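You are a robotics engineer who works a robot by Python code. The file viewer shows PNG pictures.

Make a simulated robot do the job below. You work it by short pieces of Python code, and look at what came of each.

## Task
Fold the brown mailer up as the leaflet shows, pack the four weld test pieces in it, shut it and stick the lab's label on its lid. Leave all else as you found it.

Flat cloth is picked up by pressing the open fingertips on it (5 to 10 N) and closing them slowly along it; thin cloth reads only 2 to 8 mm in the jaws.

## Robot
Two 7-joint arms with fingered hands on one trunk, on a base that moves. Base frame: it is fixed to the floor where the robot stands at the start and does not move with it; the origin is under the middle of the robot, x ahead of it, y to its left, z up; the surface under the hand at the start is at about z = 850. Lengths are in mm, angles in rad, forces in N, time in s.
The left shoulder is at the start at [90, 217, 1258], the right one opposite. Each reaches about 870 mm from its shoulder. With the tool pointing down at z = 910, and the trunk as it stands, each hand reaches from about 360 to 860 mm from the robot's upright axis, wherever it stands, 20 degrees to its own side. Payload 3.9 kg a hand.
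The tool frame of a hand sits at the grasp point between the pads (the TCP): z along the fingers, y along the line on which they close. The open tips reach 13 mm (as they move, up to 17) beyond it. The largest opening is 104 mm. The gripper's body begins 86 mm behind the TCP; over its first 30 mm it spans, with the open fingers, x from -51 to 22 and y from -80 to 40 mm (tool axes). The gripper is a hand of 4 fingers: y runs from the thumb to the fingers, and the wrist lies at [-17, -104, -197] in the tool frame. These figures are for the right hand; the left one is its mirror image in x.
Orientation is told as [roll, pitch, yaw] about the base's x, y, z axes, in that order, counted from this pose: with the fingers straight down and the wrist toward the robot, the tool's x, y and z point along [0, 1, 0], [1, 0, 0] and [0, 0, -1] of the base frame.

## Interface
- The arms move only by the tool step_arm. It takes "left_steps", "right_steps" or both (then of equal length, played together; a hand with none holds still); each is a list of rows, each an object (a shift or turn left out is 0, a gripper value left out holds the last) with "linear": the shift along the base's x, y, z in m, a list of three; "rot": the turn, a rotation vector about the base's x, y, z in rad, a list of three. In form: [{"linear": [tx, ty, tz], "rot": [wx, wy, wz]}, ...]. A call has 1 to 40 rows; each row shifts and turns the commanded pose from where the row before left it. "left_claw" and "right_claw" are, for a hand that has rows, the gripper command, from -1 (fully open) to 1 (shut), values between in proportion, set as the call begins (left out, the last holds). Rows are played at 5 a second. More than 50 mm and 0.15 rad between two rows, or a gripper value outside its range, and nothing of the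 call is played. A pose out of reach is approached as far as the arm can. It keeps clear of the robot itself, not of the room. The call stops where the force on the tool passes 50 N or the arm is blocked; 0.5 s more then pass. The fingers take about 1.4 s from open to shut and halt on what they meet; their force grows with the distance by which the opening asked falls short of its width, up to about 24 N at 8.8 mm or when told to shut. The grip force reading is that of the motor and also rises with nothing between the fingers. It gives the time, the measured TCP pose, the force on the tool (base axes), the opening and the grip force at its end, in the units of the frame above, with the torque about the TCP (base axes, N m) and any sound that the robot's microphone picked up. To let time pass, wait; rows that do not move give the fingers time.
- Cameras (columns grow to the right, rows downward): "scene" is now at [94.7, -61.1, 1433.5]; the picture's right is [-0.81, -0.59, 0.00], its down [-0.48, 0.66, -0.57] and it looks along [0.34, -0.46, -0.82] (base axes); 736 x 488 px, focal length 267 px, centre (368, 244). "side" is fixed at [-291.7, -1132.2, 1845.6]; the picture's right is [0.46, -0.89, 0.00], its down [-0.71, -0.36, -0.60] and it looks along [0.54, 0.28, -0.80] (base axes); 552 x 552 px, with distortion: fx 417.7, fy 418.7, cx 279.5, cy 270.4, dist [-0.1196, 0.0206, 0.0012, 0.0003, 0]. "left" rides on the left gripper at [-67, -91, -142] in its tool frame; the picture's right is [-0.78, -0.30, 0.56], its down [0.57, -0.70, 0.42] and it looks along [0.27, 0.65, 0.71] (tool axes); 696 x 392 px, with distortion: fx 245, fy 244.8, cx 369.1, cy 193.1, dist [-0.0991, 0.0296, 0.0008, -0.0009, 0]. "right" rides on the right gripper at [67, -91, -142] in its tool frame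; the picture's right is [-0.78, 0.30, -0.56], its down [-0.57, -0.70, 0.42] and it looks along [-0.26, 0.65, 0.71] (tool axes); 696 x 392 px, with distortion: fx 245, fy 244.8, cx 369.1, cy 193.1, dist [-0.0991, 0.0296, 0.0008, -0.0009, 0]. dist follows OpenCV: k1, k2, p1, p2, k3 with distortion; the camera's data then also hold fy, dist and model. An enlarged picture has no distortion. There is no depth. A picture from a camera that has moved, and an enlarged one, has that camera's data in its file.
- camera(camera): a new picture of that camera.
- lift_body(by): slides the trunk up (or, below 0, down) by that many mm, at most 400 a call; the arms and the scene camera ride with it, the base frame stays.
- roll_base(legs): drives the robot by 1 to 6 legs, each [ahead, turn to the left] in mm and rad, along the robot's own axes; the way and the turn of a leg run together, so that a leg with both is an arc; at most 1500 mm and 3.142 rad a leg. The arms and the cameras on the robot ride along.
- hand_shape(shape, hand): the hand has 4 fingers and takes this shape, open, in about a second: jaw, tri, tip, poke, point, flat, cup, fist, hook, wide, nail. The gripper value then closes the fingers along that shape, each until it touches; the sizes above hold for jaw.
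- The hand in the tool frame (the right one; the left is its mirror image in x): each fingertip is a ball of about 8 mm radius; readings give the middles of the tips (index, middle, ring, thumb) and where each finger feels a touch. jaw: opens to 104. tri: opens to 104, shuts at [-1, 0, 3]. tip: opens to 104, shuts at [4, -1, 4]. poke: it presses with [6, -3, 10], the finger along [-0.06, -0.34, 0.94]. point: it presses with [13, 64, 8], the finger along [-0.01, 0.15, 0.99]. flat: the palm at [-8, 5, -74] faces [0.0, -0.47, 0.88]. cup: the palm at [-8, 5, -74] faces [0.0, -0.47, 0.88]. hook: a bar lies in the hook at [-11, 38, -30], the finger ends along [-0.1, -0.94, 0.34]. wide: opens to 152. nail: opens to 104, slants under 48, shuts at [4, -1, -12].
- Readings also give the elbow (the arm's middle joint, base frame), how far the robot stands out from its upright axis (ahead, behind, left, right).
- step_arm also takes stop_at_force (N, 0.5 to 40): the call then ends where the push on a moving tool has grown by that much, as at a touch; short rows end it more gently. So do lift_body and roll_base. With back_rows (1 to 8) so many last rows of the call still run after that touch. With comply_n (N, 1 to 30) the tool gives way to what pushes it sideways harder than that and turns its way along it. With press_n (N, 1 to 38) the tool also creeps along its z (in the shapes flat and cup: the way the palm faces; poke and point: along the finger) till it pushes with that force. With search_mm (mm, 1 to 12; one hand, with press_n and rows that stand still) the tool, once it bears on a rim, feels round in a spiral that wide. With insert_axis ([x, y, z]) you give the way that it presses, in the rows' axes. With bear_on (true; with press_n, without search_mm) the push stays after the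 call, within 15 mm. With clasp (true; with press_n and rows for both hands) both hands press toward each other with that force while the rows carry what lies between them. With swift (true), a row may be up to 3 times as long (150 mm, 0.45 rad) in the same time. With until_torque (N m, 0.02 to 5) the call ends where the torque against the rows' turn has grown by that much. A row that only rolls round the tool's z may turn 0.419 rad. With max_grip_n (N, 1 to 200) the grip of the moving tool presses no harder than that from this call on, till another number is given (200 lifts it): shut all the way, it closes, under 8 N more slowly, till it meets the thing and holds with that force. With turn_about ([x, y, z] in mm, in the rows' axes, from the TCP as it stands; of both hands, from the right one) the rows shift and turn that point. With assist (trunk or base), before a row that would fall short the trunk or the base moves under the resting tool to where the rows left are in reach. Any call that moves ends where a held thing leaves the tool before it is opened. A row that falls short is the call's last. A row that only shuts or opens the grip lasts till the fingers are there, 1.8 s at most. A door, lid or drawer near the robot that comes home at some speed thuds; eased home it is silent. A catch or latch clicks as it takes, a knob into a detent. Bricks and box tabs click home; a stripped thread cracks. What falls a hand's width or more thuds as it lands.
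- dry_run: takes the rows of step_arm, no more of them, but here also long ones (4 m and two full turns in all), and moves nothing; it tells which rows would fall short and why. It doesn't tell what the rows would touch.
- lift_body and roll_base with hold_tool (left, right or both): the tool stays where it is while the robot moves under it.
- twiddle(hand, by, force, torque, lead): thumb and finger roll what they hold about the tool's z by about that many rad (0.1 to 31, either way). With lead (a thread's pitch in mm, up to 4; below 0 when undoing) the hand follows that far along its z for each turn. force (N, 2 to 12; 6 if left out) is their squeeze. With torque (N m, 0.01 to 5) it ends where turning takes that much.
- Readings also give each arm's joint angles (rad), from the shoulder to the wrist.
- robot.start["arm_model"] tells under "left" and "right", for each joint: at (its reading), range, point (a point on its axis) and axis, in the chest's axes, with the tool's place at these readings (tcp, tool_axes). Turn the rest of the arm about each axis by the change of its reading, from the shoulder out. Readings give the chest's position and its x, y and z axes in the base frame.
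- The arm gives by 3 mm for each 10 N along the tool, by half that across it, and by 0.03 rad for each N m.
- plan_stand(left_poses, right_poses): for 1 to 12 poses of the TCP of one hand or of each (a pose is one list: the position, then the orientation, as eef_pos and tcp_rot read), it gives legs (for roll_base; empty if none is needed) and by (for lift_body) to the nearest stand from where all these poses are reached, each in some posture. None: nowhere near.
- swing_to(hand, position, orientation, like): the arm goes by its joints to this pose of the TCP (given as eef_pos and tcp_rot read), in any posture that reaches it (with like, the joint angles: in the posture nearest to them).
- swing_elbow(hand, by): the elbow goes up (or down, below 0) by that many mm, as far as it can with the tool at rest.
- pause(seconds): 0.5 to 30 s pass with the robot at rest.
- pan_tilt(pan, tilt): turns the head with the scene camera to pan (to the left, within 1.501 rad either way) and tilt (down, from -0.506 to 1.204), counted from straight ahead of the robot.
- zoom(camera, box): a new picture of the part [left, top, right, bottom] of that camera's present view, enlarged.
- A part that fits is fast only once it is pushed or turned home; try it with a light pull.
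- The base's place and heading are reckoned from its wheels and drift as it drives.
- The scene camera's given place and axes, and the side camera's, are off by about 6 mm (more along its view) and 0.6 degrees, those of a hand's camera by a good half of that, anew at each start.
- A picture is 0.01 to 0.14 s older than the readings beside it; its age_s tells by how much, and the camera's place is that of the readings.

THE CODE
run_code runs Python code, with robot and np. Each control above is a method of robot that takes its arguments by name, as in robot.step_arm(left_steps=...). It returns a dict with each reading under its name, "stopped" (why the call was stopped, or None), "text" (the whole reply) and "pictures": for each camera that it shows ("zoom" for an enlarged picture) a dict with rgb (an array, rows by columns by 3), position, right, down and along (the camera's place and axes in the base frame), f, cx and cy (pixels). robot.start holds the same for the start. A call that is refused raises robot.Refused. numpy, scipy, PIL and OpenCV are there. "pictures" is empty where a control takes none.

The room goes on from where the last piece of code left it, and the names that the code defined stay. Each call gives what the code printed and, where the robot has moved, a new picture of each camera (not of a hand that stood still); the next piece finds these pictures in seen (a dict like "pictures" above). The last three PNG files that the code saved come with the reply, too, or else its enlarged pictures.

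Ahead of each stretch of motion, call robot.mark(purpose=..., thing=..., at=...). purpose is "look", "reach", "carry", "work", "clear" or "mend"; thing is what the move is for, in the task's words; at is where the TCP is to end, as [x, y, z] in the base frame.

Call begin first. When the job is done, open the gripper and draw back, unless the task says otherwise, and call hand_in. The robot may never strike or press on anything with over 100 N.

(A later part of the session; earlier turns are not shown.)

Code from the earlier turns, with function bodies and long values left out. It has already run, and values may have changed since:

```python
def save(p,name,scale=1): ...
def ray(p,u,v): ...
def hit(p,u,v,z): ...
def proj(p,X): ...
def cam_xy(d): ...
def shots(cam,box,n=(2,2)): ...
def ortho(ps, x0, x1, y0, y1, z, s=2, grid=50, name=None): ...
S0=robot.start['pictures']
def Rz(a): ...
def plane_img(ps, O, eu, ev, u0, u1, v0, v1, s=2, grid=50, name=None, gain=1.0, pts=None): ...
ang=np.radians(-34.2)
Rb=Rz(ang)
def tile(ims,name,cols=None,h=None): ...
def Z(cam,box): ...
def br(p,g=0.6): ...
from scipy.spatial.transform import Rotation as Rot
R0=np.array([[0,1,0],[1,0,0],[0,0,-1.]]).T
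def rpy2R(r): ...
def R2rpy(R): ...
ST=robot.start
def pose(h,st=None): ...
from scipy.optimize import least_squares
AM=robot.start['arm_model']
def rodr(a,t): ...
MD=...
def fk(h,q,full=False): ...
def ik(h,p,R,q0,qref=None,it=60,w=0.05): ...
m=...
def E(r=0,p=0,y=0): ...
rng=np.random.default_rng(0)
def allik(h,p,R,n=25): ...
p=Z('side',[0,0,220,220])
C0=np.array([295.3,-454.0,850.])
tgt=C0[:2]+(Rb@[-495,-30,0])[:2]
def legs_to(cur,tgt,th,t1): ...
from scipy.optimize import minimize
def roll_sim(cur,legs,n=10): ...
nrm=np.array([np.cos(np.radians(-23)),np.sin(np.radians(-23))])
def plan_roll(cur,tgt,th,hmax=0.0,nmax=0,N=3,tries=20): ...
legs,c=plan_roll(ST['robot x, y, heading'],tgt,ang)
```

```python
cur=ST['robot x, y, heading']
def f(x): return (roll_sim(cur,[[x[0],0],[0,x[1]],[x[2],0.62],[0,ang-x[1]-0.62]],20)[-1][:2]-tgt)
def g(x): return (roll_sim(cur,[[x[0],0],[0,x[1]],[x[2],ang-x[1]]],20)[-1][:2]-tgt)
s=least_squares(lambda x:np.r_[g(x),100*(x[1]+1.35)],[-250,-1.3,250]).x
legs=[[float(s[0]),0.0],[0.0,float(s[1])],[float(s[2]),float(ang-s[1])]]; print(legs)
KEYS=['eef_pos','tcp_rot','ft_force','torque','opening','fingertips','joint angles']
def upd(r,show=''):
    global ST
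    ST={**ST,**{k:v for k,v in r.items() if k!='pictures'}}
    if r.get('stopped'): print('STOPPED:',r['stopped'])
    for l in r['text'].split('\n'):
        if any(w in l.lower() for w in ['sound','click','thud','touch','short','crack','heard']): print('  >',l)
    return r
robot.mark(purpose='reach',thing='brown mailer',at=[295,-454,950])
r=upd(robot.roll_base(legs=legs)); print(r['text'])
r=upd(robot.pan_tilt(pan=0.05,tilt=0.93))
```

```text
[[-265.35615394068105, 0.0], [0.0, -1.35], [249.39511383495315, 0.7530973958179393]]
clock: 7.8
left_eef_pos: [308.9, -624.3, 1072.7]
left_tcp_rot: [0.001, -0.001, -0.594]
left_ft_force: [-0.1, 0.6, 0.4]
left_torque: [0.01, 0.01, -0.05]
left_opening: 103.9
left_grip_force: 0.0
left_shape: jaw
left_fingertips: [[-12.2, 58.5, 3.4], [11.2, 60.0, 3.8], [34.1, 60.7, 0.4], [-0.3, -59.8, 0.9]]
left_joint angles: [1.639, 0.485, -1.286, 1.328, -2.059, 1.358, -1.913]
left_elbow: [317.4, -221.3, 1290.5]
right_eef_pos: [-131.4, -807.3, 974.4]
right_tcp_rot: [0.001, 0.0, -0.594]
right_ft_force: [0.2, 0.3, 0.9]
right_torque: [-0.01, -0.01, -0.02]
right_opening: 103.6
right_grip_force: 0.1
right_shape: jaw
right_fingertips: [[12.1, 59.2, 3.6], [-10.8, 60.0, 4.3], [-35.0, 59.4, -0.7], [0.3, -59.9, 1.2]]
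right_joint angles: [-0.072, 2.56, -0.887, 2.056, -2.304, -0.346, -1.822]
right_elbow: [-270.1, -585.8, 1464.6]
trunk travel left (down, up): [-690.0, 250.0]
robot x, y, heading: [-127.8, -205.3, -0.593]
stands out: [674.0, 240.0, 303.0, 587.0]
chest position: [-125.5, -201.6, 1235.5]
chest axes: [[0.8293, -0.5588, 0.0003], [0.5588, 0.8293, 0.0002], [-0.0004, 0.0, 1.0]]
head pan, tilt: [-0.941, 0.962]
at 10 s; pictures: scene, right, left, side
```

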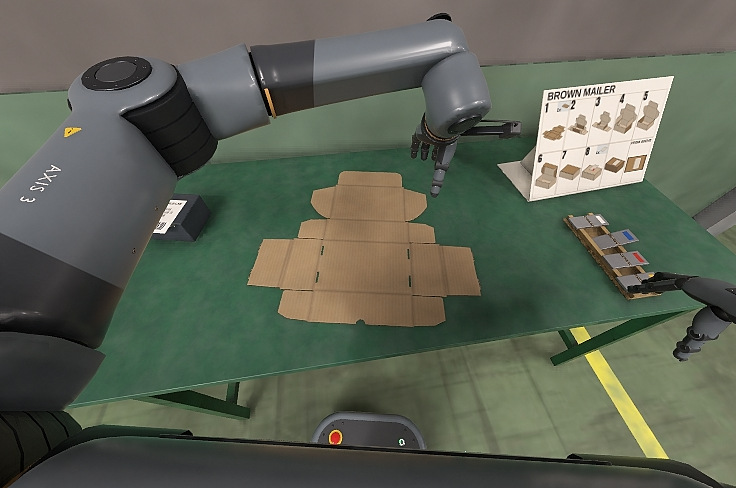

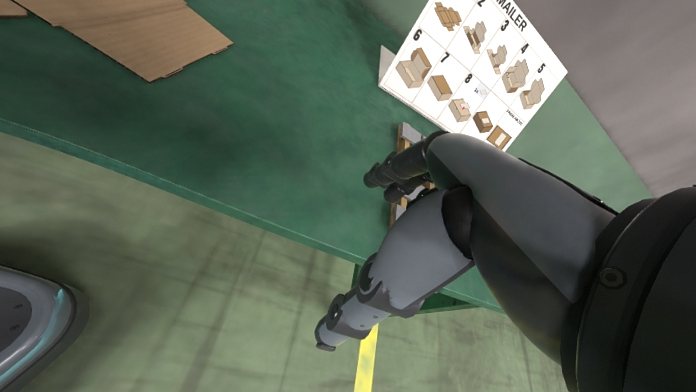

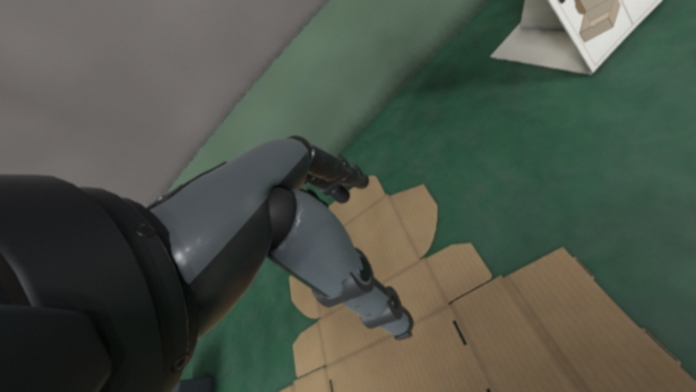

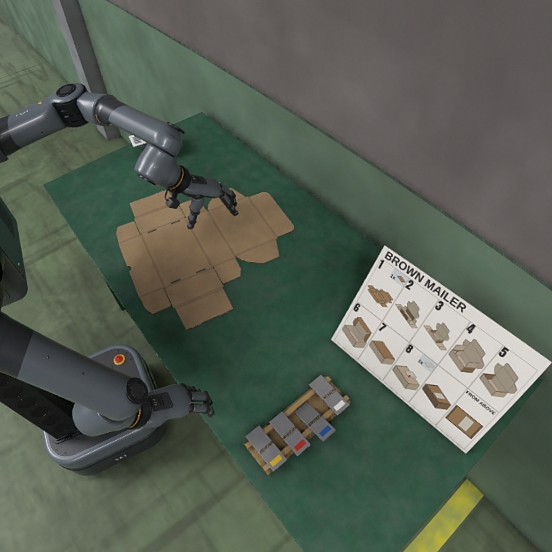

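```python
FLAT={}
FLAT['scene']=shots('scene',[240,160,490,335],(2,2))
FLAT['side']=shots('side',[105,175,305,340],(2,2))
FLAT['left']=shots('left',[270,165,690,388],(3,2))
FLAT['right']=shots('right',[0,0,250,100],(2,1))
a=plane_img(FLAT['scene'],C0+[0,0,2],Rb[:,0],Rb[:,1],-170,400,-300,300,s=2.5,name='a.png',gain=1.3)
b=plane_img(FLAT['left'],C0+[0,0,2],Rb[:,0],Rb[:,1],-170,400,-300,300,s=2.5,name='b.png',gain=1.3)
c=plane_img(FLAT['right'],C0+[0,0,2],Rb[:,0],Rb[:,1],-170,400,-300,300,s=2.5,name='c.png',gain=1.3)
robot.mark(purpose='reach',thing='brown mailer',at=[295,-454,870])
r=upd(robot.hand_shape(shape='poke',hand='left')); print(r['left_fingertips'],r['left_opening'])
r=upd(robot.hand_shape(shape='nail',hand='right')); print(r['right_fingertips'],r['right_opening'])
```

```text
[[-5.9, -5.6, 0.4], [10.9, -3.3, -43.3], [30.2, -5.7, -50.8], [-18.1, 1.5, -34.1]] 0.4
[[12.6, 57.5, 1.9], [-11.7, -3.6, -43.5], [-30.2, -6.9, -48.3], [0.3, -59.9, 1.2]] 98.3
at 12 s; pictures: scene, right, left, side, a.png, b.png, c.png
```

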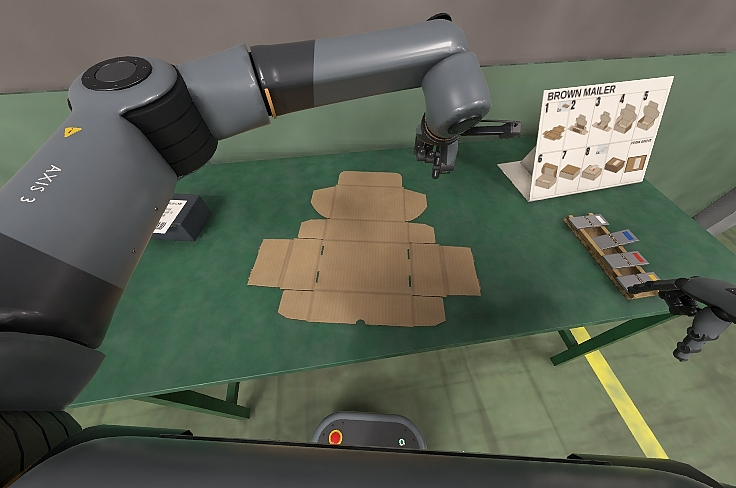

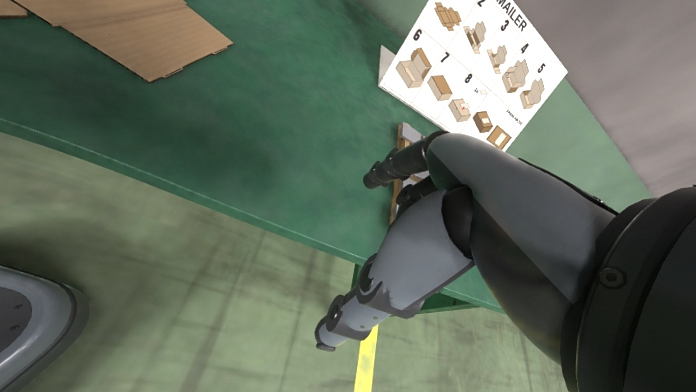

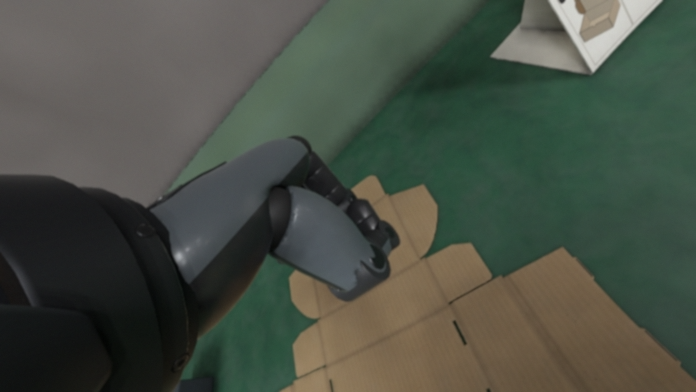

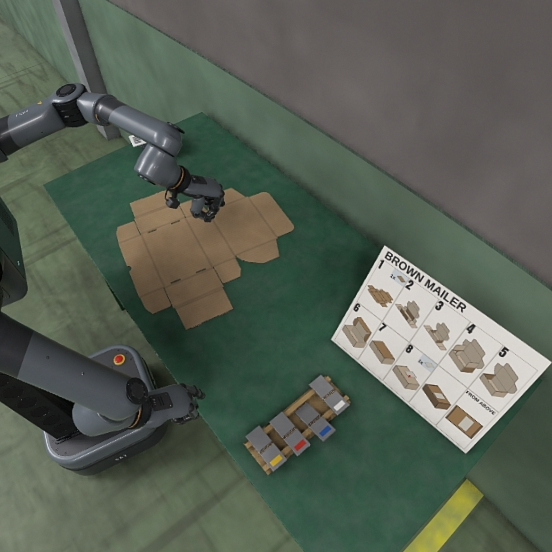

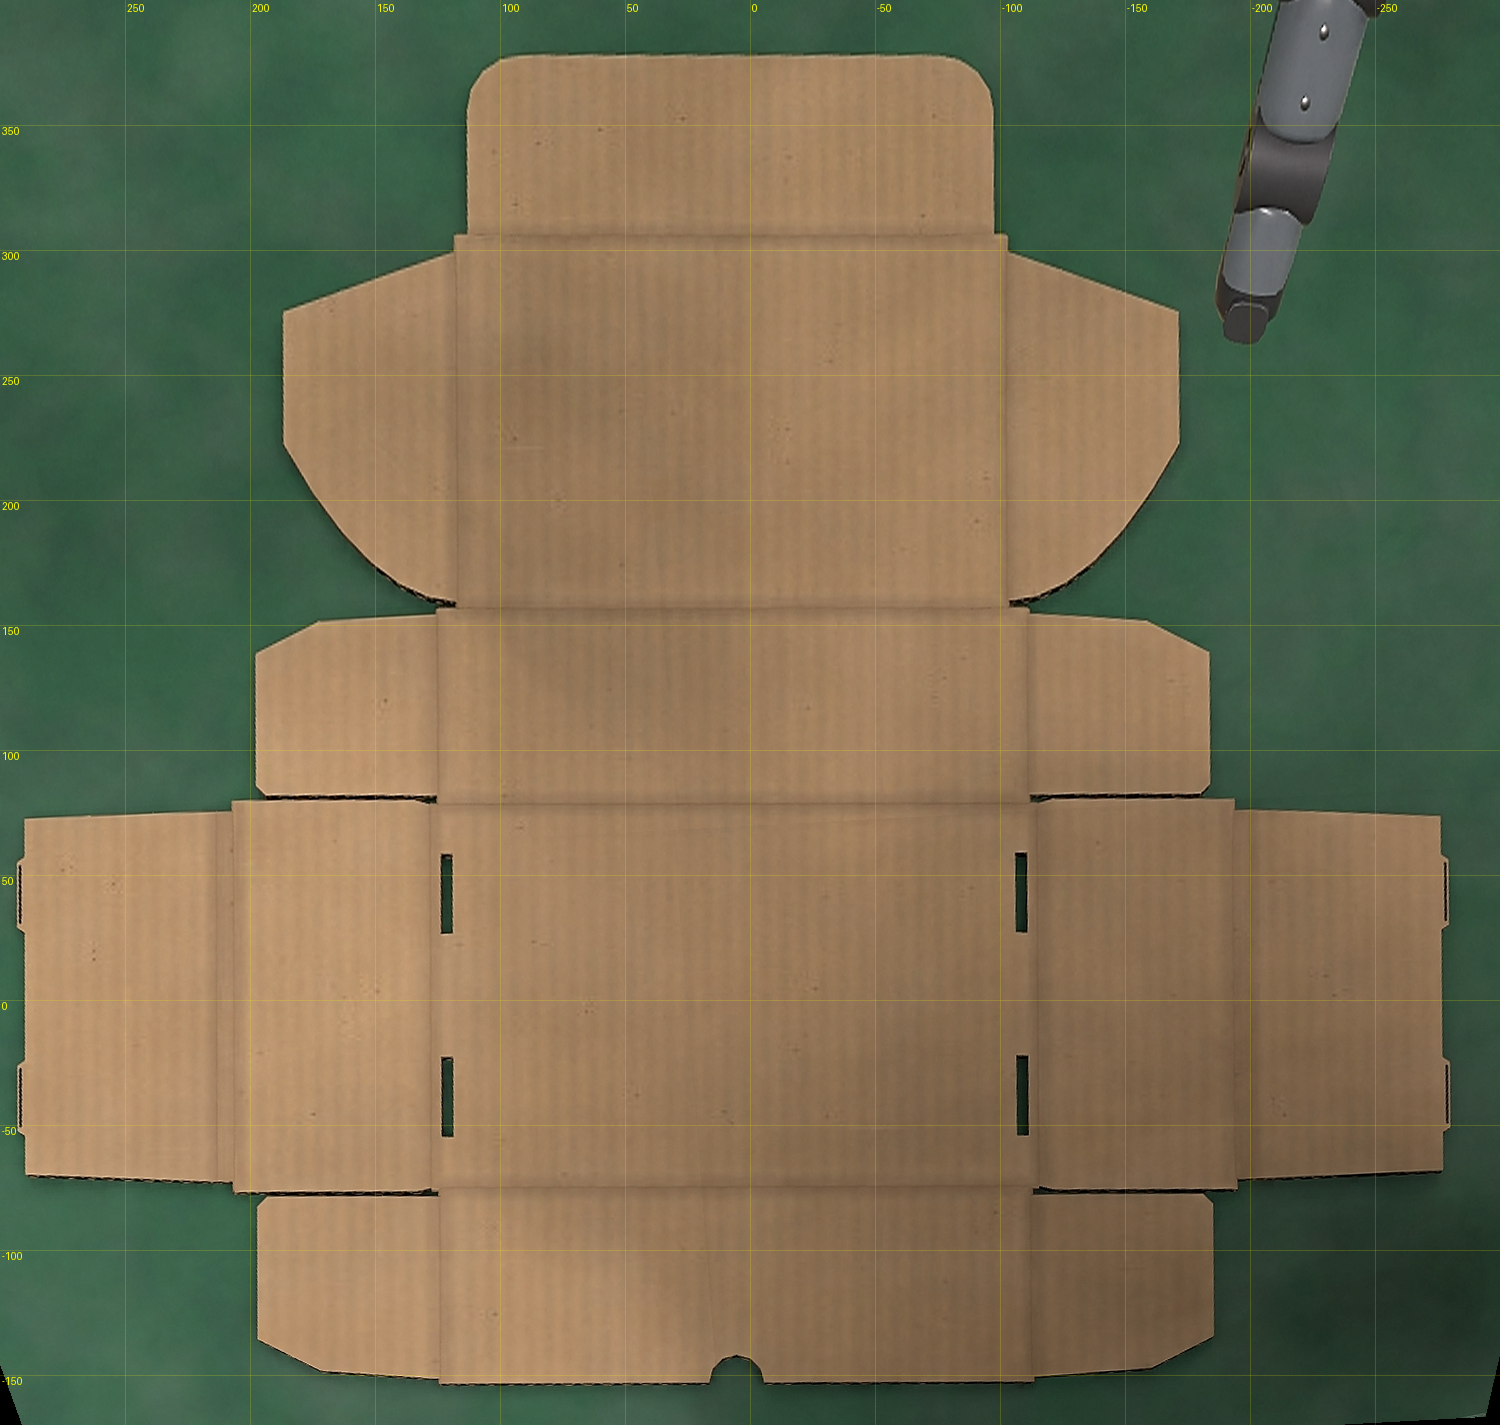

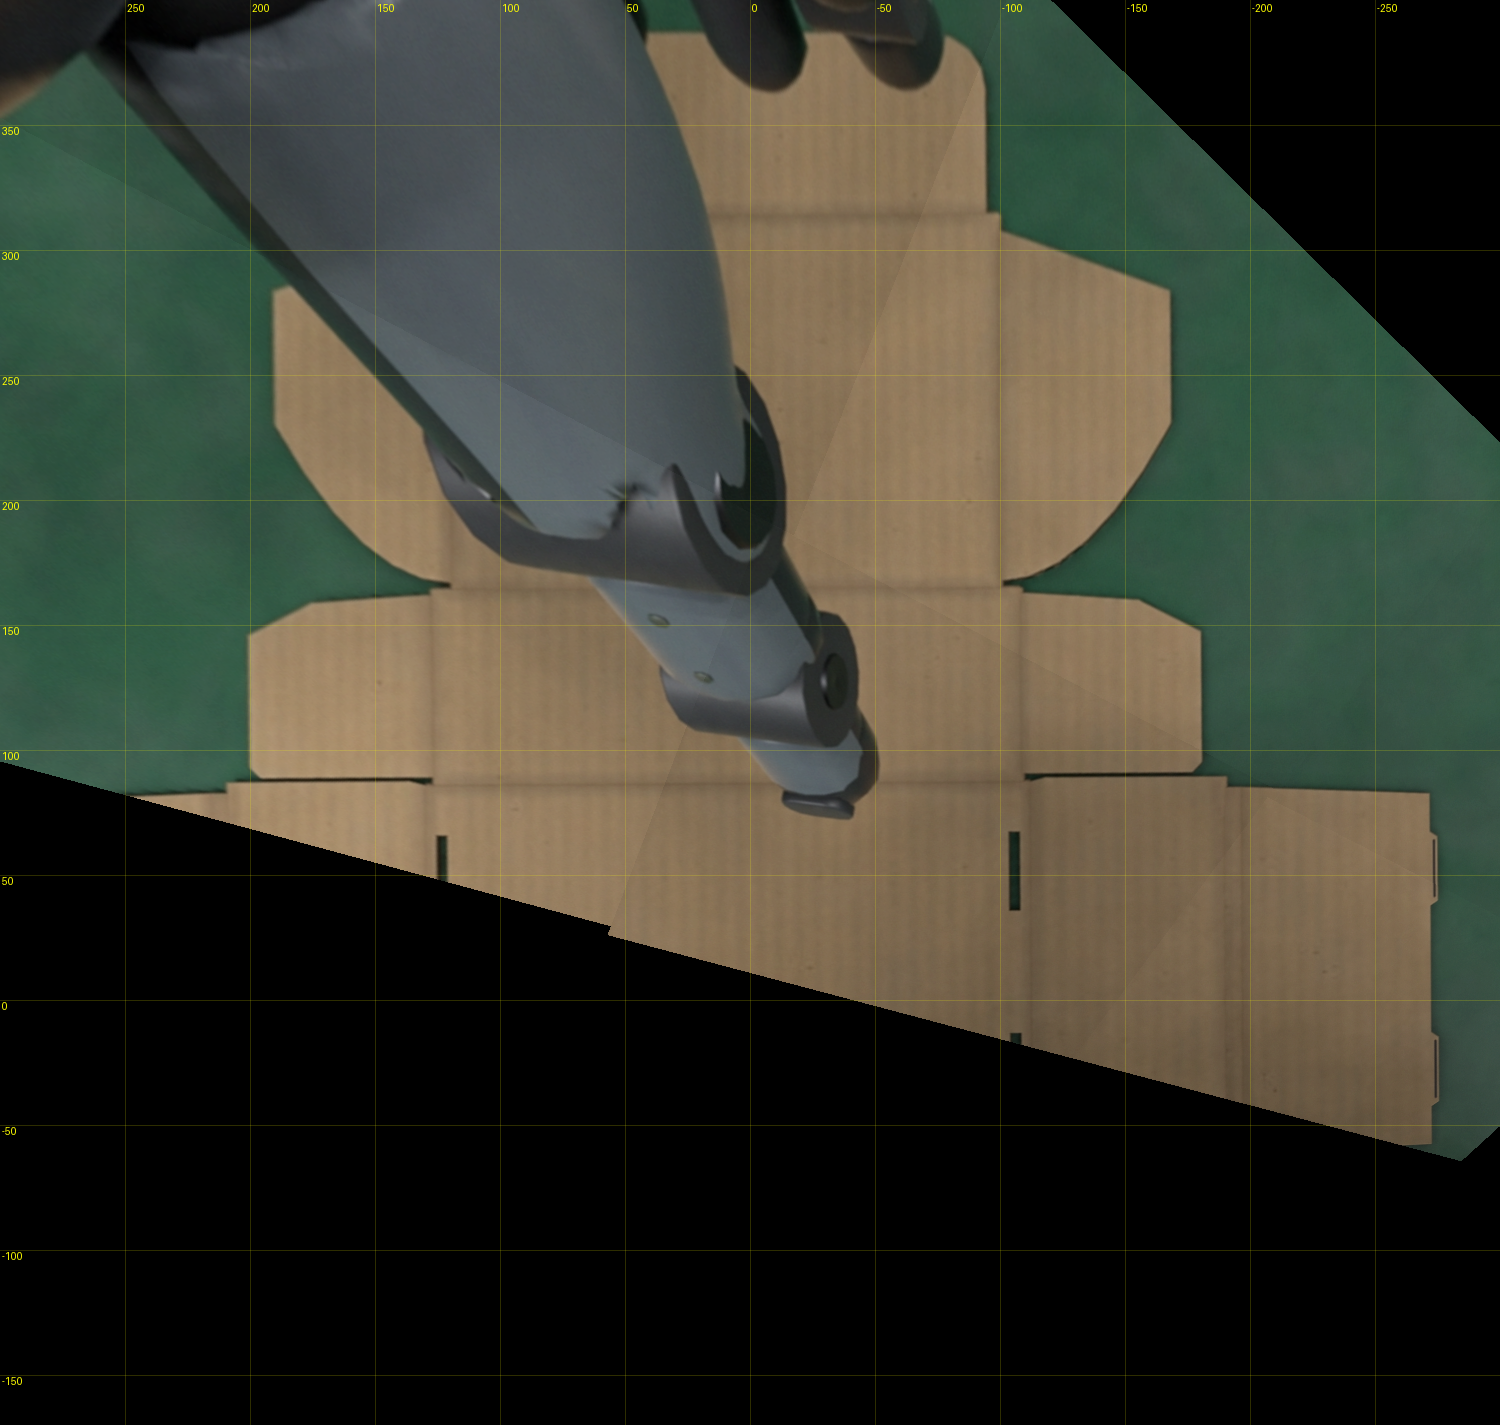

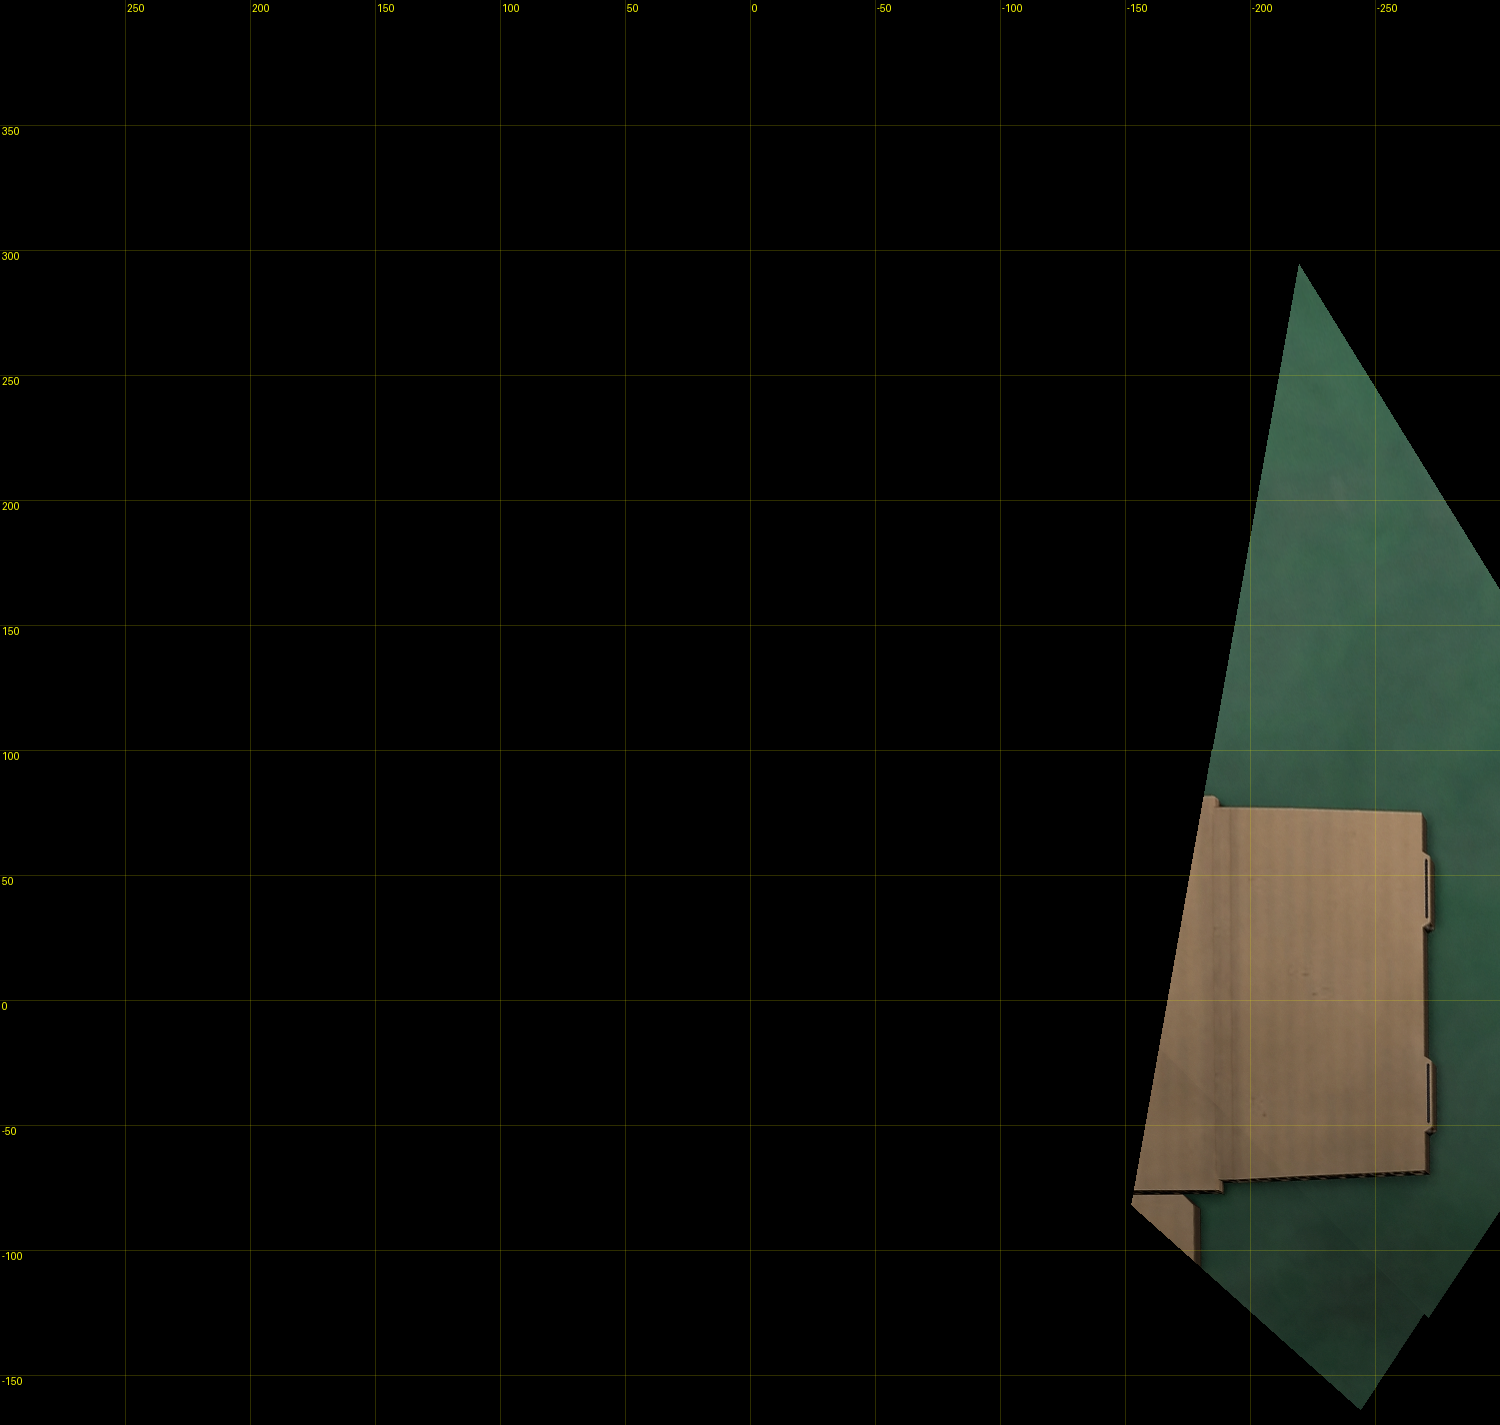

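```python
ang=np.radians(-34.1); Rb=Rz(ang); Cb=C0+Rb@[4,9,0]
def W(p): return Cb+Rb@np.asarray(p,float)
def Bf(p): return (np.asarray(p,float)-Cb)@Rb
def O(yaw=0,pitch=0,roll=0):   # box frame: roll (about u), then pitch (about v), then yaw
    return Rot.from_euler('xyz',np.radians([roll,pitch,yaw])).as_matrix()@R0
def bpose(h):
    p,R=pose(h); return Bf(p),Rb.T@R
def ypr(R): return np.degrees(R2rpy(R))[::-1].round(1)
def chest(dz=0):
    return np.array(ST['chest position'],float)+[0,0,dz],np.array(ST['chest axes']).T
print(np.array(ST['chest axes']))
```

```text
[[ 8.293e-01 -5.587e-01 -1.000e-04]
 [ 5.587e-01  8.293e-01  2.000e-04]
 [ 0.000e+00 -2.000e-04  1.000e+00]]
at 12 s; pictures: none, as the robot has not moved
```

```python
def toC(p,R,dz=0):
    c,Rc=chest(dz); return Rc.T@(W(p)-c),Rc.T@Rb@R
def elb(h,q,dz=0):
    c,Rc=chest(dz); P=fk(h,q,True)[2]; return Bf(c+Rc@P[3]),Bf(c+Rc@P[5])
def sols(h,p,R,dz=0,n=30):
    pc,Rc_=toC(p,R,dz); out=allik(h,pc,Rc_,n)
    for q in out:
        m=np.minimum(q-MD[h]['rng'][:,0],MD[h]['rng'][:,1]-q).min()
        print('   ',q.round(2),'margin %.2f'%m,'elbow',elb(h,q,dz)[0].round())
    return out
for nm,h,p,R in [('hold L','left',[15,50,12],O(-30)),('side scoop L','left',[0,270,15],O(-90,-25)),('roll L','left',[0,110,30],O(-90)),
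   ('front scoop','right',[-140,-60,15],O(0,-25)),('front up','right',[-40,-60,60],O(20,0)),('lid scoop','right',[245,-150,20],O(-90,35)),('lid up','right',[80,-120,170],O(0,0)),
   ('side scoop','right',[0,-270,15],O(90,-25)),('roll','right',[0,-110,30],O(90))]:
    print(nm); sols(h,p,R)
```

```text
hold L
    [ 0.3   0.72 -0.78  2.07  0.41 -1.12  0.52] margin 0.45 elbow [-319.  357.  172.]
    [ 1.14  1.1  -1.48  1.86 -2.25  0.67 -2.33] margin 0.61 elbow [-203.  390.  367.]
    [ 0.12  0.34 -0.22  1.89 -2.65  1.27  2.97] margin 0.03 elbow [-358.  277.  117.]
side scoop L
    [ 0.56  1.2  -1.09  1.11 -0.46  1.32  1.02] margin 0.69 elbow [-296.  436.  295.]
    [ 0.25  0.62  0.14  1.4   1.67 -1.78 -1.48] margin 0.23 elbow [-323.  354.  168.]
    [ 1.43  1.13 -2.26  1.13 -2.83 -1.28 -2.31] margin 0.03 elbow [-196.  386.  414.]
    [1.48 0.23 2.54 1.41 1.73 1.97 0.14] margin 0.03 elbow [-117.  195.  355.]
    [ 1.44  0.24  2.4   1.01 -1.18 -1.98 -2.59] margin 0.03 elbow [-119.  202.  346.]
roll L
    [ 0.44  0.9  -0.58  1.91  1.48 -1.26 -0.86] margin 0.60 elbow [-288.  393.  227.]
    [ 1.01  1.19 -1.44  1.58 -0.95  0.81  1.75] margin 0.93 elbow [-232.  414.  354.]
    [ 1.96  0.8  -2.5   1.66 -2.83 -0.57 -1.97] margin 0.03 elbow [-153.  275.  522.]
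front scoop
    [-0.42  0.39 -1.04  2.12 -1.15 -1.04  1.26] margin 0.39 elbow [-537. -340.  129.]
    [-0.04  0.65 -1.04  2.44  2.43  1.38 -1.98] margin 0.08 elbow [-420. -412.  139.]
    [ 2.28 -0.37 -2.21  2.1  -2.17  1.38  0.06] margin 0.03 elbow [-236.  -22.  478.]
front up
    [ 1.35  0.99 -1.54  2.1  -2.38  1.02 -1.8 ] margin 0.41 elbow [-167. -422.  400.]
    [ 0.23  0.47 -0.84  2.22  0.08 -1.47  0.71] margin 0.29 elbow [-334. -366.  130.]
lid scoop
lid up
    [ 0.42 -0.37  0.14  2.02  2.77  1.69  2.96] margin 0.03 elbow [-296. -147.  146.]
    [ 0.53  0.28 -0.5   1.98  0.13 -1.76  0.7 ] margin 0.25 elbow [-244. -307.  157.]
    [ 1.47  1.09 -1.38  1.83 -2.06  1.15 -1.94] margin 0.69 elbow [-179. -434.  441.]
side scoop
    [ 0.59  1.2  -1.15  1.3  -0.45  1.13  1.09] margin 0.88 elbow [-289. -505.  298.]
    [ 0.2   0.62  0.    1.57  1.7  -1.61 -1.37] margin 0.40 elbow [-335. -423.  161.]
    [1.55 0.02 2.54 1.58 1.88 1.96 0.15] margin 0.03 elbow [-121. -199.  357.]
    [ 1.49  1.12 -2.23  1.32 -2.83 -1.09 -2.27] margin 0.03 elbow [-190. -449.  427.]
    [ 1.51  0.01  2.35  1.21 -1.04 -1.98 -2.58] margin 0.03 elbow [-122. -205.  348.]
roll
    [ 1.97  0.67 -2.43  1.65 -2.79 -0.48 -1.88] margin 0.07 elbow [-140. -306.  521.]
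    [ 0.55  0.81 -0.73  1.92  1.38 -1.19 -0.7 ] margin 0.60 elbow [-256. -438.  222.]
    [ 1.21  1.06 -1.66  1.59 -0.89  0.67  1.85] margin 0.90 elbow [-189. -448.  371.]
at 12 s; pictures: none, as the robot has not moved
```

```python
from scipy.spatial.transform import Slerp
from scipy.interpolate import PchipInterpolator
def rows_from(start,poses):
    p0,R0_=start; out=[]
    for p,R in poses:
        out.append({'linear':[float(x) for x in Rb@(np.asarray(p,float)-p0)/1000],'rot':[float(x) for x in Rb@Rot.from_matrix(R@R0_.T).as_rotvec()]})
        p0,R0_=np.asarray(p,float),R
    return out
def path(start,wps,v=30,w=0.11,n=None,ease=True):
    # smooth path through waypoints (box frame), v mm a row, w rad a row
    P=np.array([start[0]]+[np.asarray(x[0],float) for x in wps]); Rs=Rot.from_matrix([start[1]]+[x[1] for x in wps])
    d=np.maximum(np.linalg.norm(np.diff(P,axis=0),axis=1)/v,(Rs[1:]*Rs[:-1].inv()).magnitude()/w); d=np.maximum(d,1e-3)
    t=np.r_[0,np.cumsum(d)]; N=n or max(1,int(np.ceil(t[-1]*(1.15 if ease else 1)-1e-6)))
    s=np.arange(1,N+1)/N
    if ease and N>3: s=0.6*s+0.4*(3*s*s-2*s**3)
    tt=np.clip(s*t[-1],0,t[-1]); f=PchipInterpolator(t,P) if len(P)>2 else (lambda x:P[0]+np.outer(x/t[-1],P[1]-P[0]))
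    return list(zip(f(tt),Slerp(t,Rs)(tt).as_matrix()))
def rep(h):
    p,R=bpose(h)
    print(h,'t=%.0f'%ST['clock'],'pos',p.round(1),'ypr',ypr(R),'F',(Rb.T@ST[h+'_ft_force']).round(1),'T',(Rb.T@ST[h+'_torque']).round(2),'open',ST[h+'_opening'],'grip',ST[h+'_grip_force'],'q',np.round(ST[h+'_joint angles'],2))
def tips(h):
    p,R=bpose(h); return p+np.array(ST[h+'_fingertips'])@R.T
def play(L=None,Rr=None,dry=False,start=None,quiet=False,**kw):
    a={}; n=max(len(L or []),len(Rr or []))
    for h,ps in (('left',L),('right',Rr)):
        if ps: 
            rw=rows_from((start or {}).get(h) or bpose(h),ps); a[h+'_steps']=rw+[{'linear':[0,0,0]}]*(n-len(rw))
    if dry:
        r=robot.dry_run(**a); print(r['text']); return r
    r=upd(robot.step_arm(**a,**kw))
    if not quiet:
        for h,ps in (('left',L),('right',Rr)):
            if ps: rep(h)
    return r
def rel(h,d,n=1,hold=0,**kw):
    p,R=bpose(h); ps=[(p+np.asarray(d,float)*(k+1)/n,R) for k in range(n)]; ps+=[ps[-1]]*hold
    return play(ps if h=='left' else None,ps if h=='right' else None,**kw)
def swing(h,p,R,like):
    q,ep,er=ik(h,*toC(p,R),like,qref=np.array(like)); print('plan',q.round(2),round(ep,1),round(er,3))
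    r=upd(robot.swing_to(hand=h,position=[float(x) for x in W(p)],orientation=[float(x) for x in R2rpy(Rb@R)],like=[float(x) for x in q])); rep(h); return r
def mark(purpose,thing,p): robot.mark(purpose=purpose,thing=thing,at=[float(round(x)) for x in W(p)])
Rh=O(-70,-12)
mark('reach','brown mailer',[5,55,12])
swing('left',[5,55,70],Rh,[0.4,0.85,-0.65,1.95,1.1,-1.2,-0.4])
print(tips('left').round(1))
```

```text
plan [ 0.28  0.82 -0.48  2.1   1.25 -1.04 -0.47] 0.0 0.0
left t=16 pos [ 4.3 55.3 69.5] ypr [-69.9 -12.    0.1] F [ 0.4  0.5 -0.1] T [0.01 0.01 0.  ] open 0.4 grip 0.0 q [ 0.29  0.83 -0.49  2.1   1.26 -1.02 -0.47]
[[ -6.2  65.3  69.4]
 [ 11.4  71.4 113.5]
 [ 26.5  82.7 121.5]
 [-15.9  56.9 103.2]]
at 16 s; pictures: scene, left, side
```

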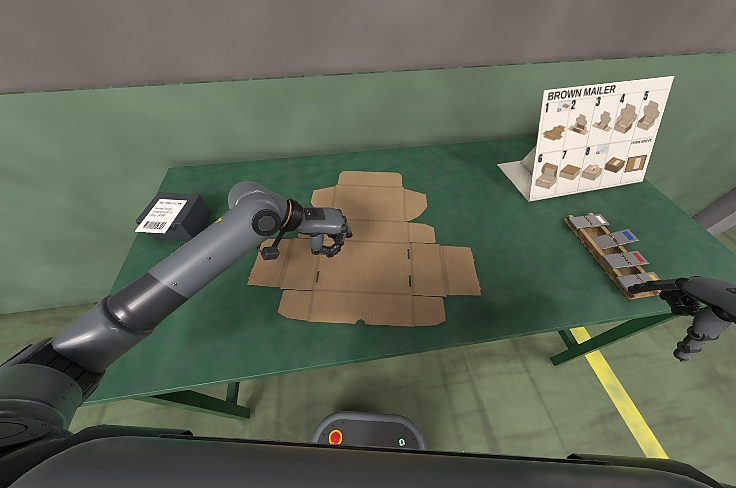

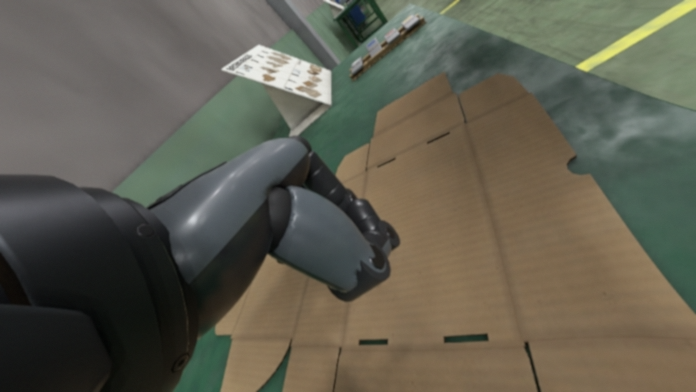

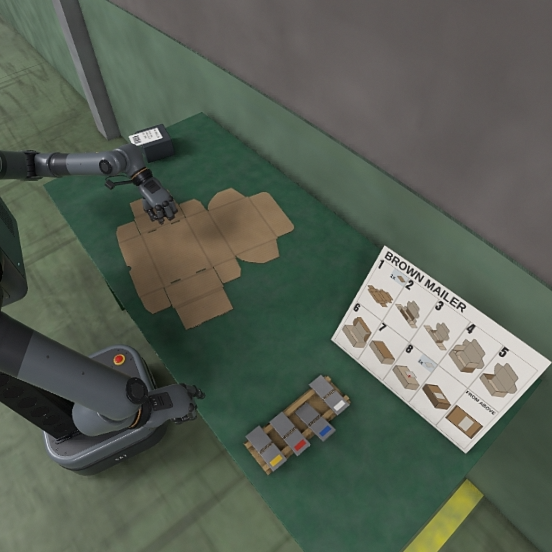

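```python
play(path(bpose('left'),[([12,48,24],Rh)],v=22))
r=rel('left',[0,0,-24],n=8,stop_at_force=2); print(tips('left').round(1))
r=rel('left',[0,0,0],n=3,press_n=12,bear_on=True,insert_axis=[0,0,-1]); print(tips('left').round(1)); print(r['text'])
```

```text
left t=17 pos [13.3 45.9 24.1] ypr [-69.9 -12.    0.1] F [0.3 0.4 0.5] T [0. 0. 0.] open 0.4 grip 0.0 q [ 0.29  0.77 -0.57  1.99  1.22 -0.96 -0.54]
STOPPED: stopped in row 6 (left hand): the force on the tool changed by as much as was asked; the commanded pose now lies on the row's line, as far along as the tool got
  > left_touch: [[-10.0, -8.4, 7.5], -, -, -]
left t=19 pos [13.2 46.  12.8] ypr [-69.9 -12.    0.1] F [-1.   1.4  1.4] T [ 0.04  0.04 -0.03] open 0.4 grip 0.1 q [ 0.29  0.76 -0.58  1.96  1.21 -0.94 -0.56]
[[ 4.1 53.4 11.8]
 [20.4 62.1 56.8]
 [35.5 73.4 64.8]
 [-6.9 47.6 46.5]]
  > left_touch: [[-11.1, -4.2, 8.4], -, -, -]
left t=20 pos [13.2 48.7 13.3] ypr [-70.  -11.9   0. ] F [-1.5  4.  12.1] T [ 0.02  0.15 -0.06] open 0.4 grip 0.0 q [ 0.29  0.76 -0.58  1.96  1.22 -0.95 -0.57]
[[ 5.5 52.1 11.1]
 [20.5 64.6 57.3]
 [35.6 76.  65.3]
 [-7.  50.5 47.2]]
clock: 20.1
left_eef_pos: [341.9, -415.9, 863.3]
left_tcp_rot: [0.0, -0.207, -1.817]
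left_ft_force: [1.0, 4.1, 12.1]
left_mean force: [0.11, 2.1, 10.16]
left_still pressing with: 12
left_torque: [0.1, 0.11, -0.06]
left_opening: 0.4
left_grip_force: 0.0
left_shape: poke
left_fingertips: [[-6.1, -6.2, 0.9], [12.3, -3.2, -45.6], [30.4, -6.9, -54.6], [-18.4, -1.5, -35.0]]
left_touch: [[-11.1, -4.2, 8.4], -, -, -]
left_joint angles: [0.288, 0.763, -0.576, 1.957, 1.223, -0.946, -0.567]
left_elbow: [245.9, 38.8, 1034.6]
right_eef_pos: [-131.7, -805.4, 974.5]
right_tcp_rot: [0.0, -0.002, -0.592]
right_ft_force: [-0.5, 0.7, -0.4]
right_mean force: [-0.07, 0.18, -0.22]
right_torque: [0.0, 0.03, 0.0]
right_opening: 98.2
right_grip_force: 0.0
right_shape: nail
right_fingertips: [[12.6, 57.5, 1.9], [-11.3, -3.2, -46.1], [-29.9, -6.9, -54.3], [0.3, -59.9, 1.2]]
right_joint angles: [-0.073, 2.56, -0.885, 2.056, -2.3, -0.347, -1.824]
right_elbow: [-270.1, -585.8, 1464.6]
left joints allow a turn about the tool's z of: [3.142, -2.094]
trunk travel left (down, up): [-689.0, 251.0]
robot x, y, heading: [-127.8, -205.3, -0.592]
stands out: [558.0, 240.0, 485.0, 587.0]
chest position: [-126.6, -200.0, 1236.9]
chest axes: [[0.8296, -0.5584, 0.0016], [0.5584, 0.8296, -0.0005], [-0.0011, 0.0013, 1.0]]
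head pan, tilt: [0.051, 0.93]
at 20 s; pictures: scene, left, side
```

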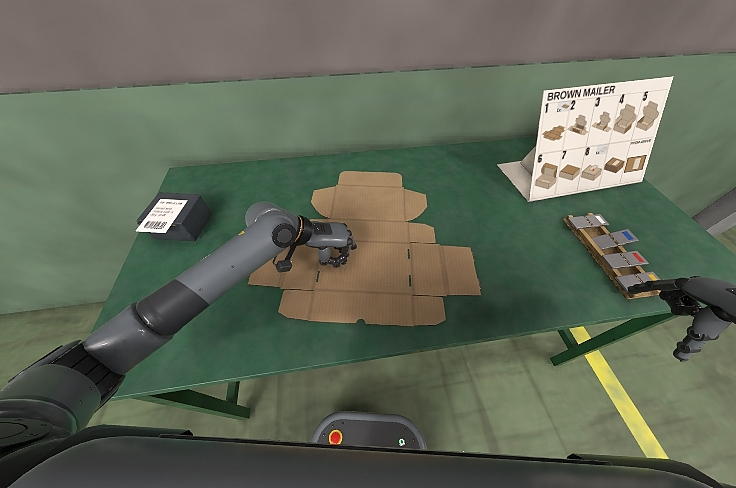

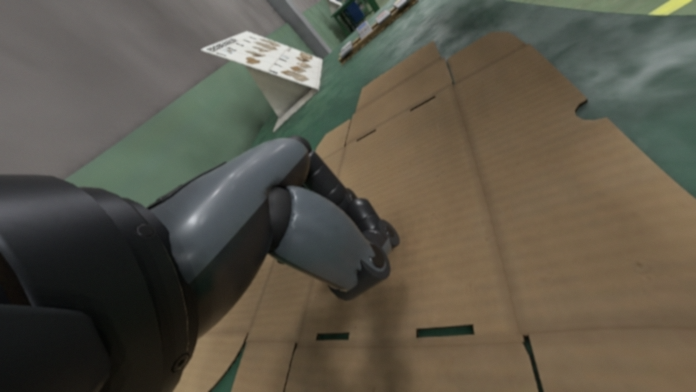

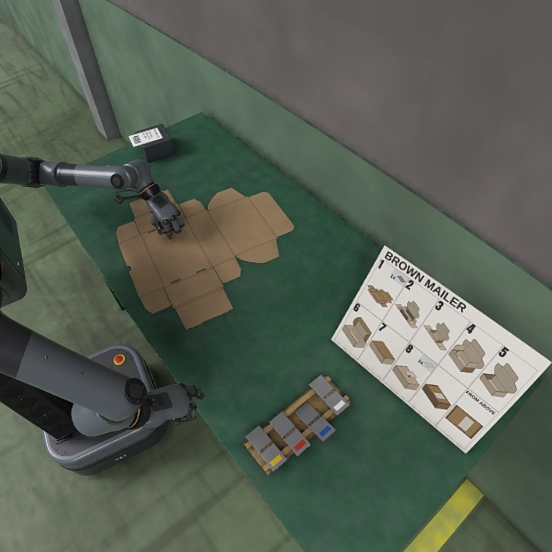

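```python
mark('reach','brown mailer front wall',[-160,-60,10])
swing('right',[-165,-70,80],O(5,-20),[-0.3,0.45,-1.0,2.15,-0.9,-1.1,1.2])
def claw(op,mx=104): return float(np.clip(1-2*op/mx,-1,1))
play(None,path(bpose('right'),[([-165,-66,45],O(5,-20))],n=5),right_claw=claw(38))
print(ST['right_fingertips'],tips('right').round(1))
def look(cam,p,r,z=None):
    # enlarged picture around box-frame point p, radius r mm
    c=robot.camera(camera=cam)['pictures'][cam]; X=W(p); q=proj(c,X); h,w=c['rgb'].shape[:2]
    s=c['f']*r/max(30,(X-c['position'])@c['along']); sx=s*w/h
    b=[max(0,q[0]-sx),max(0,q[1]-s),min(w,q[0]+sx),min(h,q[1]+s)]
    return Z(cam,b)
t=tips('right'); m=(t[0]+t[3])/2
a=look('right',m,45); b=look('side',m,110); c=look('scene',m,90)
tile([br(a,.7),br(b,.7),br(c,.7)],'a.png',2)
p,R=pose('right'); plane_img([a],p+R@[3,0,0],-R[:,2],R[:,1],-30,60,-60,60,s=8,grid=10,gain=1.5,name='b.png')
```

```text
plan [-0.36  0.5  -1.13  2.41 -0.94 -1.23  1.02] 0.0 0.0
Traceback (most recent call last):
  File "code17", line 3, in <module>
    swing('right',[-165,-70,80],O(5,-20),[-0.3,0.45,-1.0,2.15,-0.9,-1.1,1.2])
    ~~~~~^^^^^^^^^^^^^^^^^^^^^^^^^^^^^^^^^^^^^^^^^^^^^^^^^^^^^^^^^^^^^^^^^^^^
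  File "code15", line 41, in swing
    r=upd(robot.swing_to(hand=h,position=[float(x) for x in W(p)],orientation=[float(x) for x in R2rpy(Rb@R)],like=[float(x) for x in q])); rep(h); return r
          ~~~~~~~~~~~~~~^^^^^^^^^^^^^^^^^^^^^^^^^^^^^^^^^^^^^^^^^^^^^^^^^^^^^^^^^^^^^^^^^^^^^^^^^^^^^^^^^^^^^^^^^^^^^^^^^^^^^^^^^^^^^^^^^
Refused: it found no way there; nothing moved
at 20 s; pictures: scene, side
```

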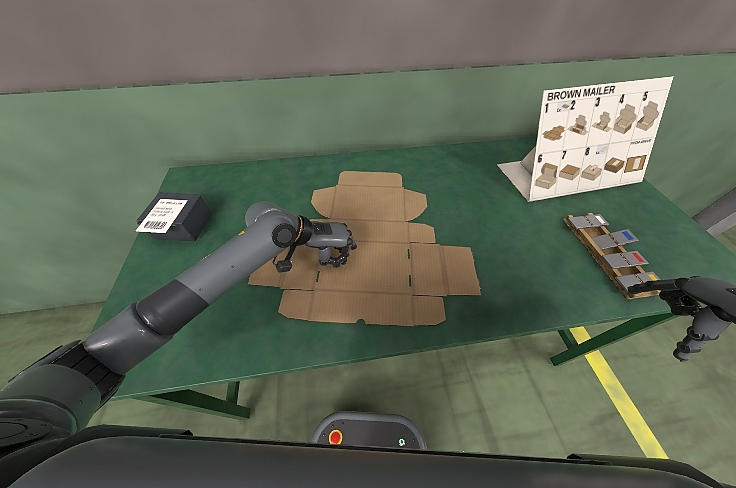

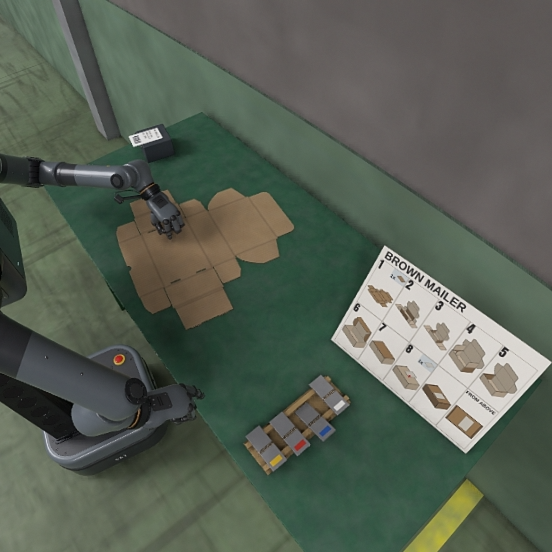

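```python
def jpath(h,qa,qb,n=12,pr=True):
    c,Rc=chest(); P=[];out=[]
    for s in np.linspace(0,1,n):
        p,R,Pj,_=fk(h,(1-s)*np.array(qa)+s*np.array(qb),True); P.append(Bf(c+Rc@p)); out.append(np.r_[Bf(c+Rc@p),Bf(c+Rc@Pj[5]),Bf(c+Rc@Pj[3])])
    P=np.array(P); d=P[-1]-P[0]; t=np.clip((P-P[0])@d/(d@d),0,1); dev=np.linalg.norm(P-P[0]-np.outer(t,d),axis=1).max()
    if pr: print(np.array(out).round().astype(int))
    return dev,P[:,2].min()-min(P[0,2],P[-1,2])
q0=np.array(ST['right_joint angles'])
print(jpath('right',q0,[-0.36,0.5,-1.13,2.41,-0.94,-1.23,1.02]))
for p,R in [([-165,-110,100],O(20,-10)),([-150,-200,130],O(30,0)),([-165,-70,80],O(5,-20))]:
    print(p)
    for q in sols('right',p,R): print('       ',np.round(jpath('right',q0,q,pr=False)))
r=play(None,path(bpose('right'),[([-220,-300,130],O(10,-5)),([-165,-70,70],O(5,-20)),([-145,-60,15],O(0,-25))],v=45),dry=True)
```

```text
[[-158 -538  125 -263 -556  321 -396 -436  615]
 [-163 -451   84 -279 -528  259 -397 -476  577]
 [-160 -372   72 -295 -488  207 -402 -508  532]
 [-152 -312   78 -310 -441  167 -409 -532  483]
 [-141 -272   90 -323 -390  141 -419 -545  430]
 [-131 -248   99 -334 -336  126 -432 -548  377]
 [-126 -232  100 -341 -284  124 -447 -541  324]
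 [-126 -216   92 -345 -235  131 -463 -523  274]
 [-133 -194   80 -345 -192  147 -479 -496  229]
 [-143 -161   70 -342 -154  170 -495 -460  190]
 [-154 -119   69 -336 -124  198 -510 -417  158]
 [-163  -72   81 -327 -102  229 -522 -369  135]]
(np.float64(37.02827098054699), np.float64(-11.938073202386931))
[-165, -110, 100]
[-150, -200, 130]
    [-0.78  1.99  0.58  2.48 -1.97  0.58 -2.4 ] margin 0.03 elbow [-385. -523.  496.]
        [ 69. -59.]
[-165, -70, 80]
    [-0.47  0.42 -1.09  2.4  -0.97 -1.14  0.94] margin 0.11 elbow [-553. -344.  139.]
    [ 2.37 -0.05 -2.09  2.39 -2.26  1.38 -0.07] margin 0.13 elbow [-218.  -75.  553.]
        [ 45. -16.]
        [140. -23.]
right hand would fall short: row 2, 3, 4, 5, 6, 7, 8, 9, 10, 11, 12, 13, 14, 15 (row 2: joint 2, 5 at its end (1 is at the shoulder); short by 6.0 mm and 0.0 rad; another posture of the arm reaches the last pose; with assist the robot looks for a place from which the rows are in reach)
right fingertips at the last pose, as now bent (base frame): [[203.0, -439.0, 886.0], [127.0, -415.0, 905.0], [111.0, -427.0, 910.0], [107.0, -388.0, 838.0]]
at 20 s; pictures: scene, side
```

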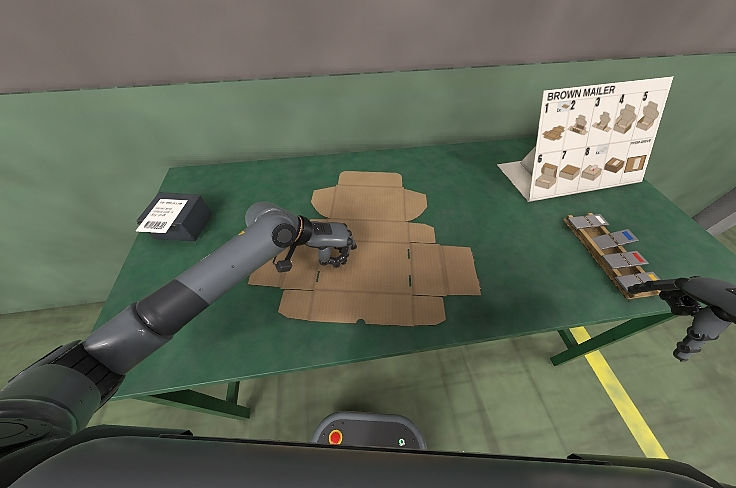

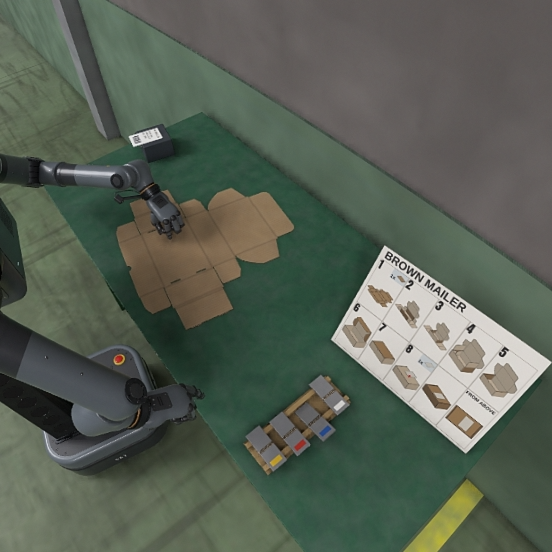

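```python
def claw(op,mx=104): return float(np.clip(1-2*op/mx,-1,1))
def look(cam,p,r,z=None):
    c=robot.camera(camera=cam)['pictures'][cam]; X=W(p); q=proj(c,X); h,w=c['rgb'].shape[:2]
    s=c['f']*r/max(30,(X-c['position'])@c['along']); sx=s*w/h
    b=[max(0,q[0]-sx),max(0,q[1]-s),min(w,q[0]+sx),min(h,q[1]+s)]
    return Z(cam,b)
for p,R in [([-125,-75,65],O(0,-15)),([-90,-120,80],O(0,-15)),([-60,-220,90],O(10,-15))]:
    try:
        swing('right',p,R,[-0.3,0.45,-1.0,2.1,-0.9,-1.1,1.2]); break
    except robot.Refused as e: print(p,e)
```

```text
plan [-0.26  0.37 -1.03  2.32 -0.77 -1.34  0.96] 0.0 0.0
  > left_touch: [[-10.8, 0.6, 9.6], -, -, -]
right t=25 pos [-125.3  -74.6   65.6] ypr [ -0.  -15.   -0.3] F [-0.7 -0.1  0.1] T [0.03 0.02 0.03] open 98.2 grip 0.0 q [-0.3   0.33 -1.02  2.31 -0.79 -1.32  0.92]
at 25 s; pictures: scene, right, side
```

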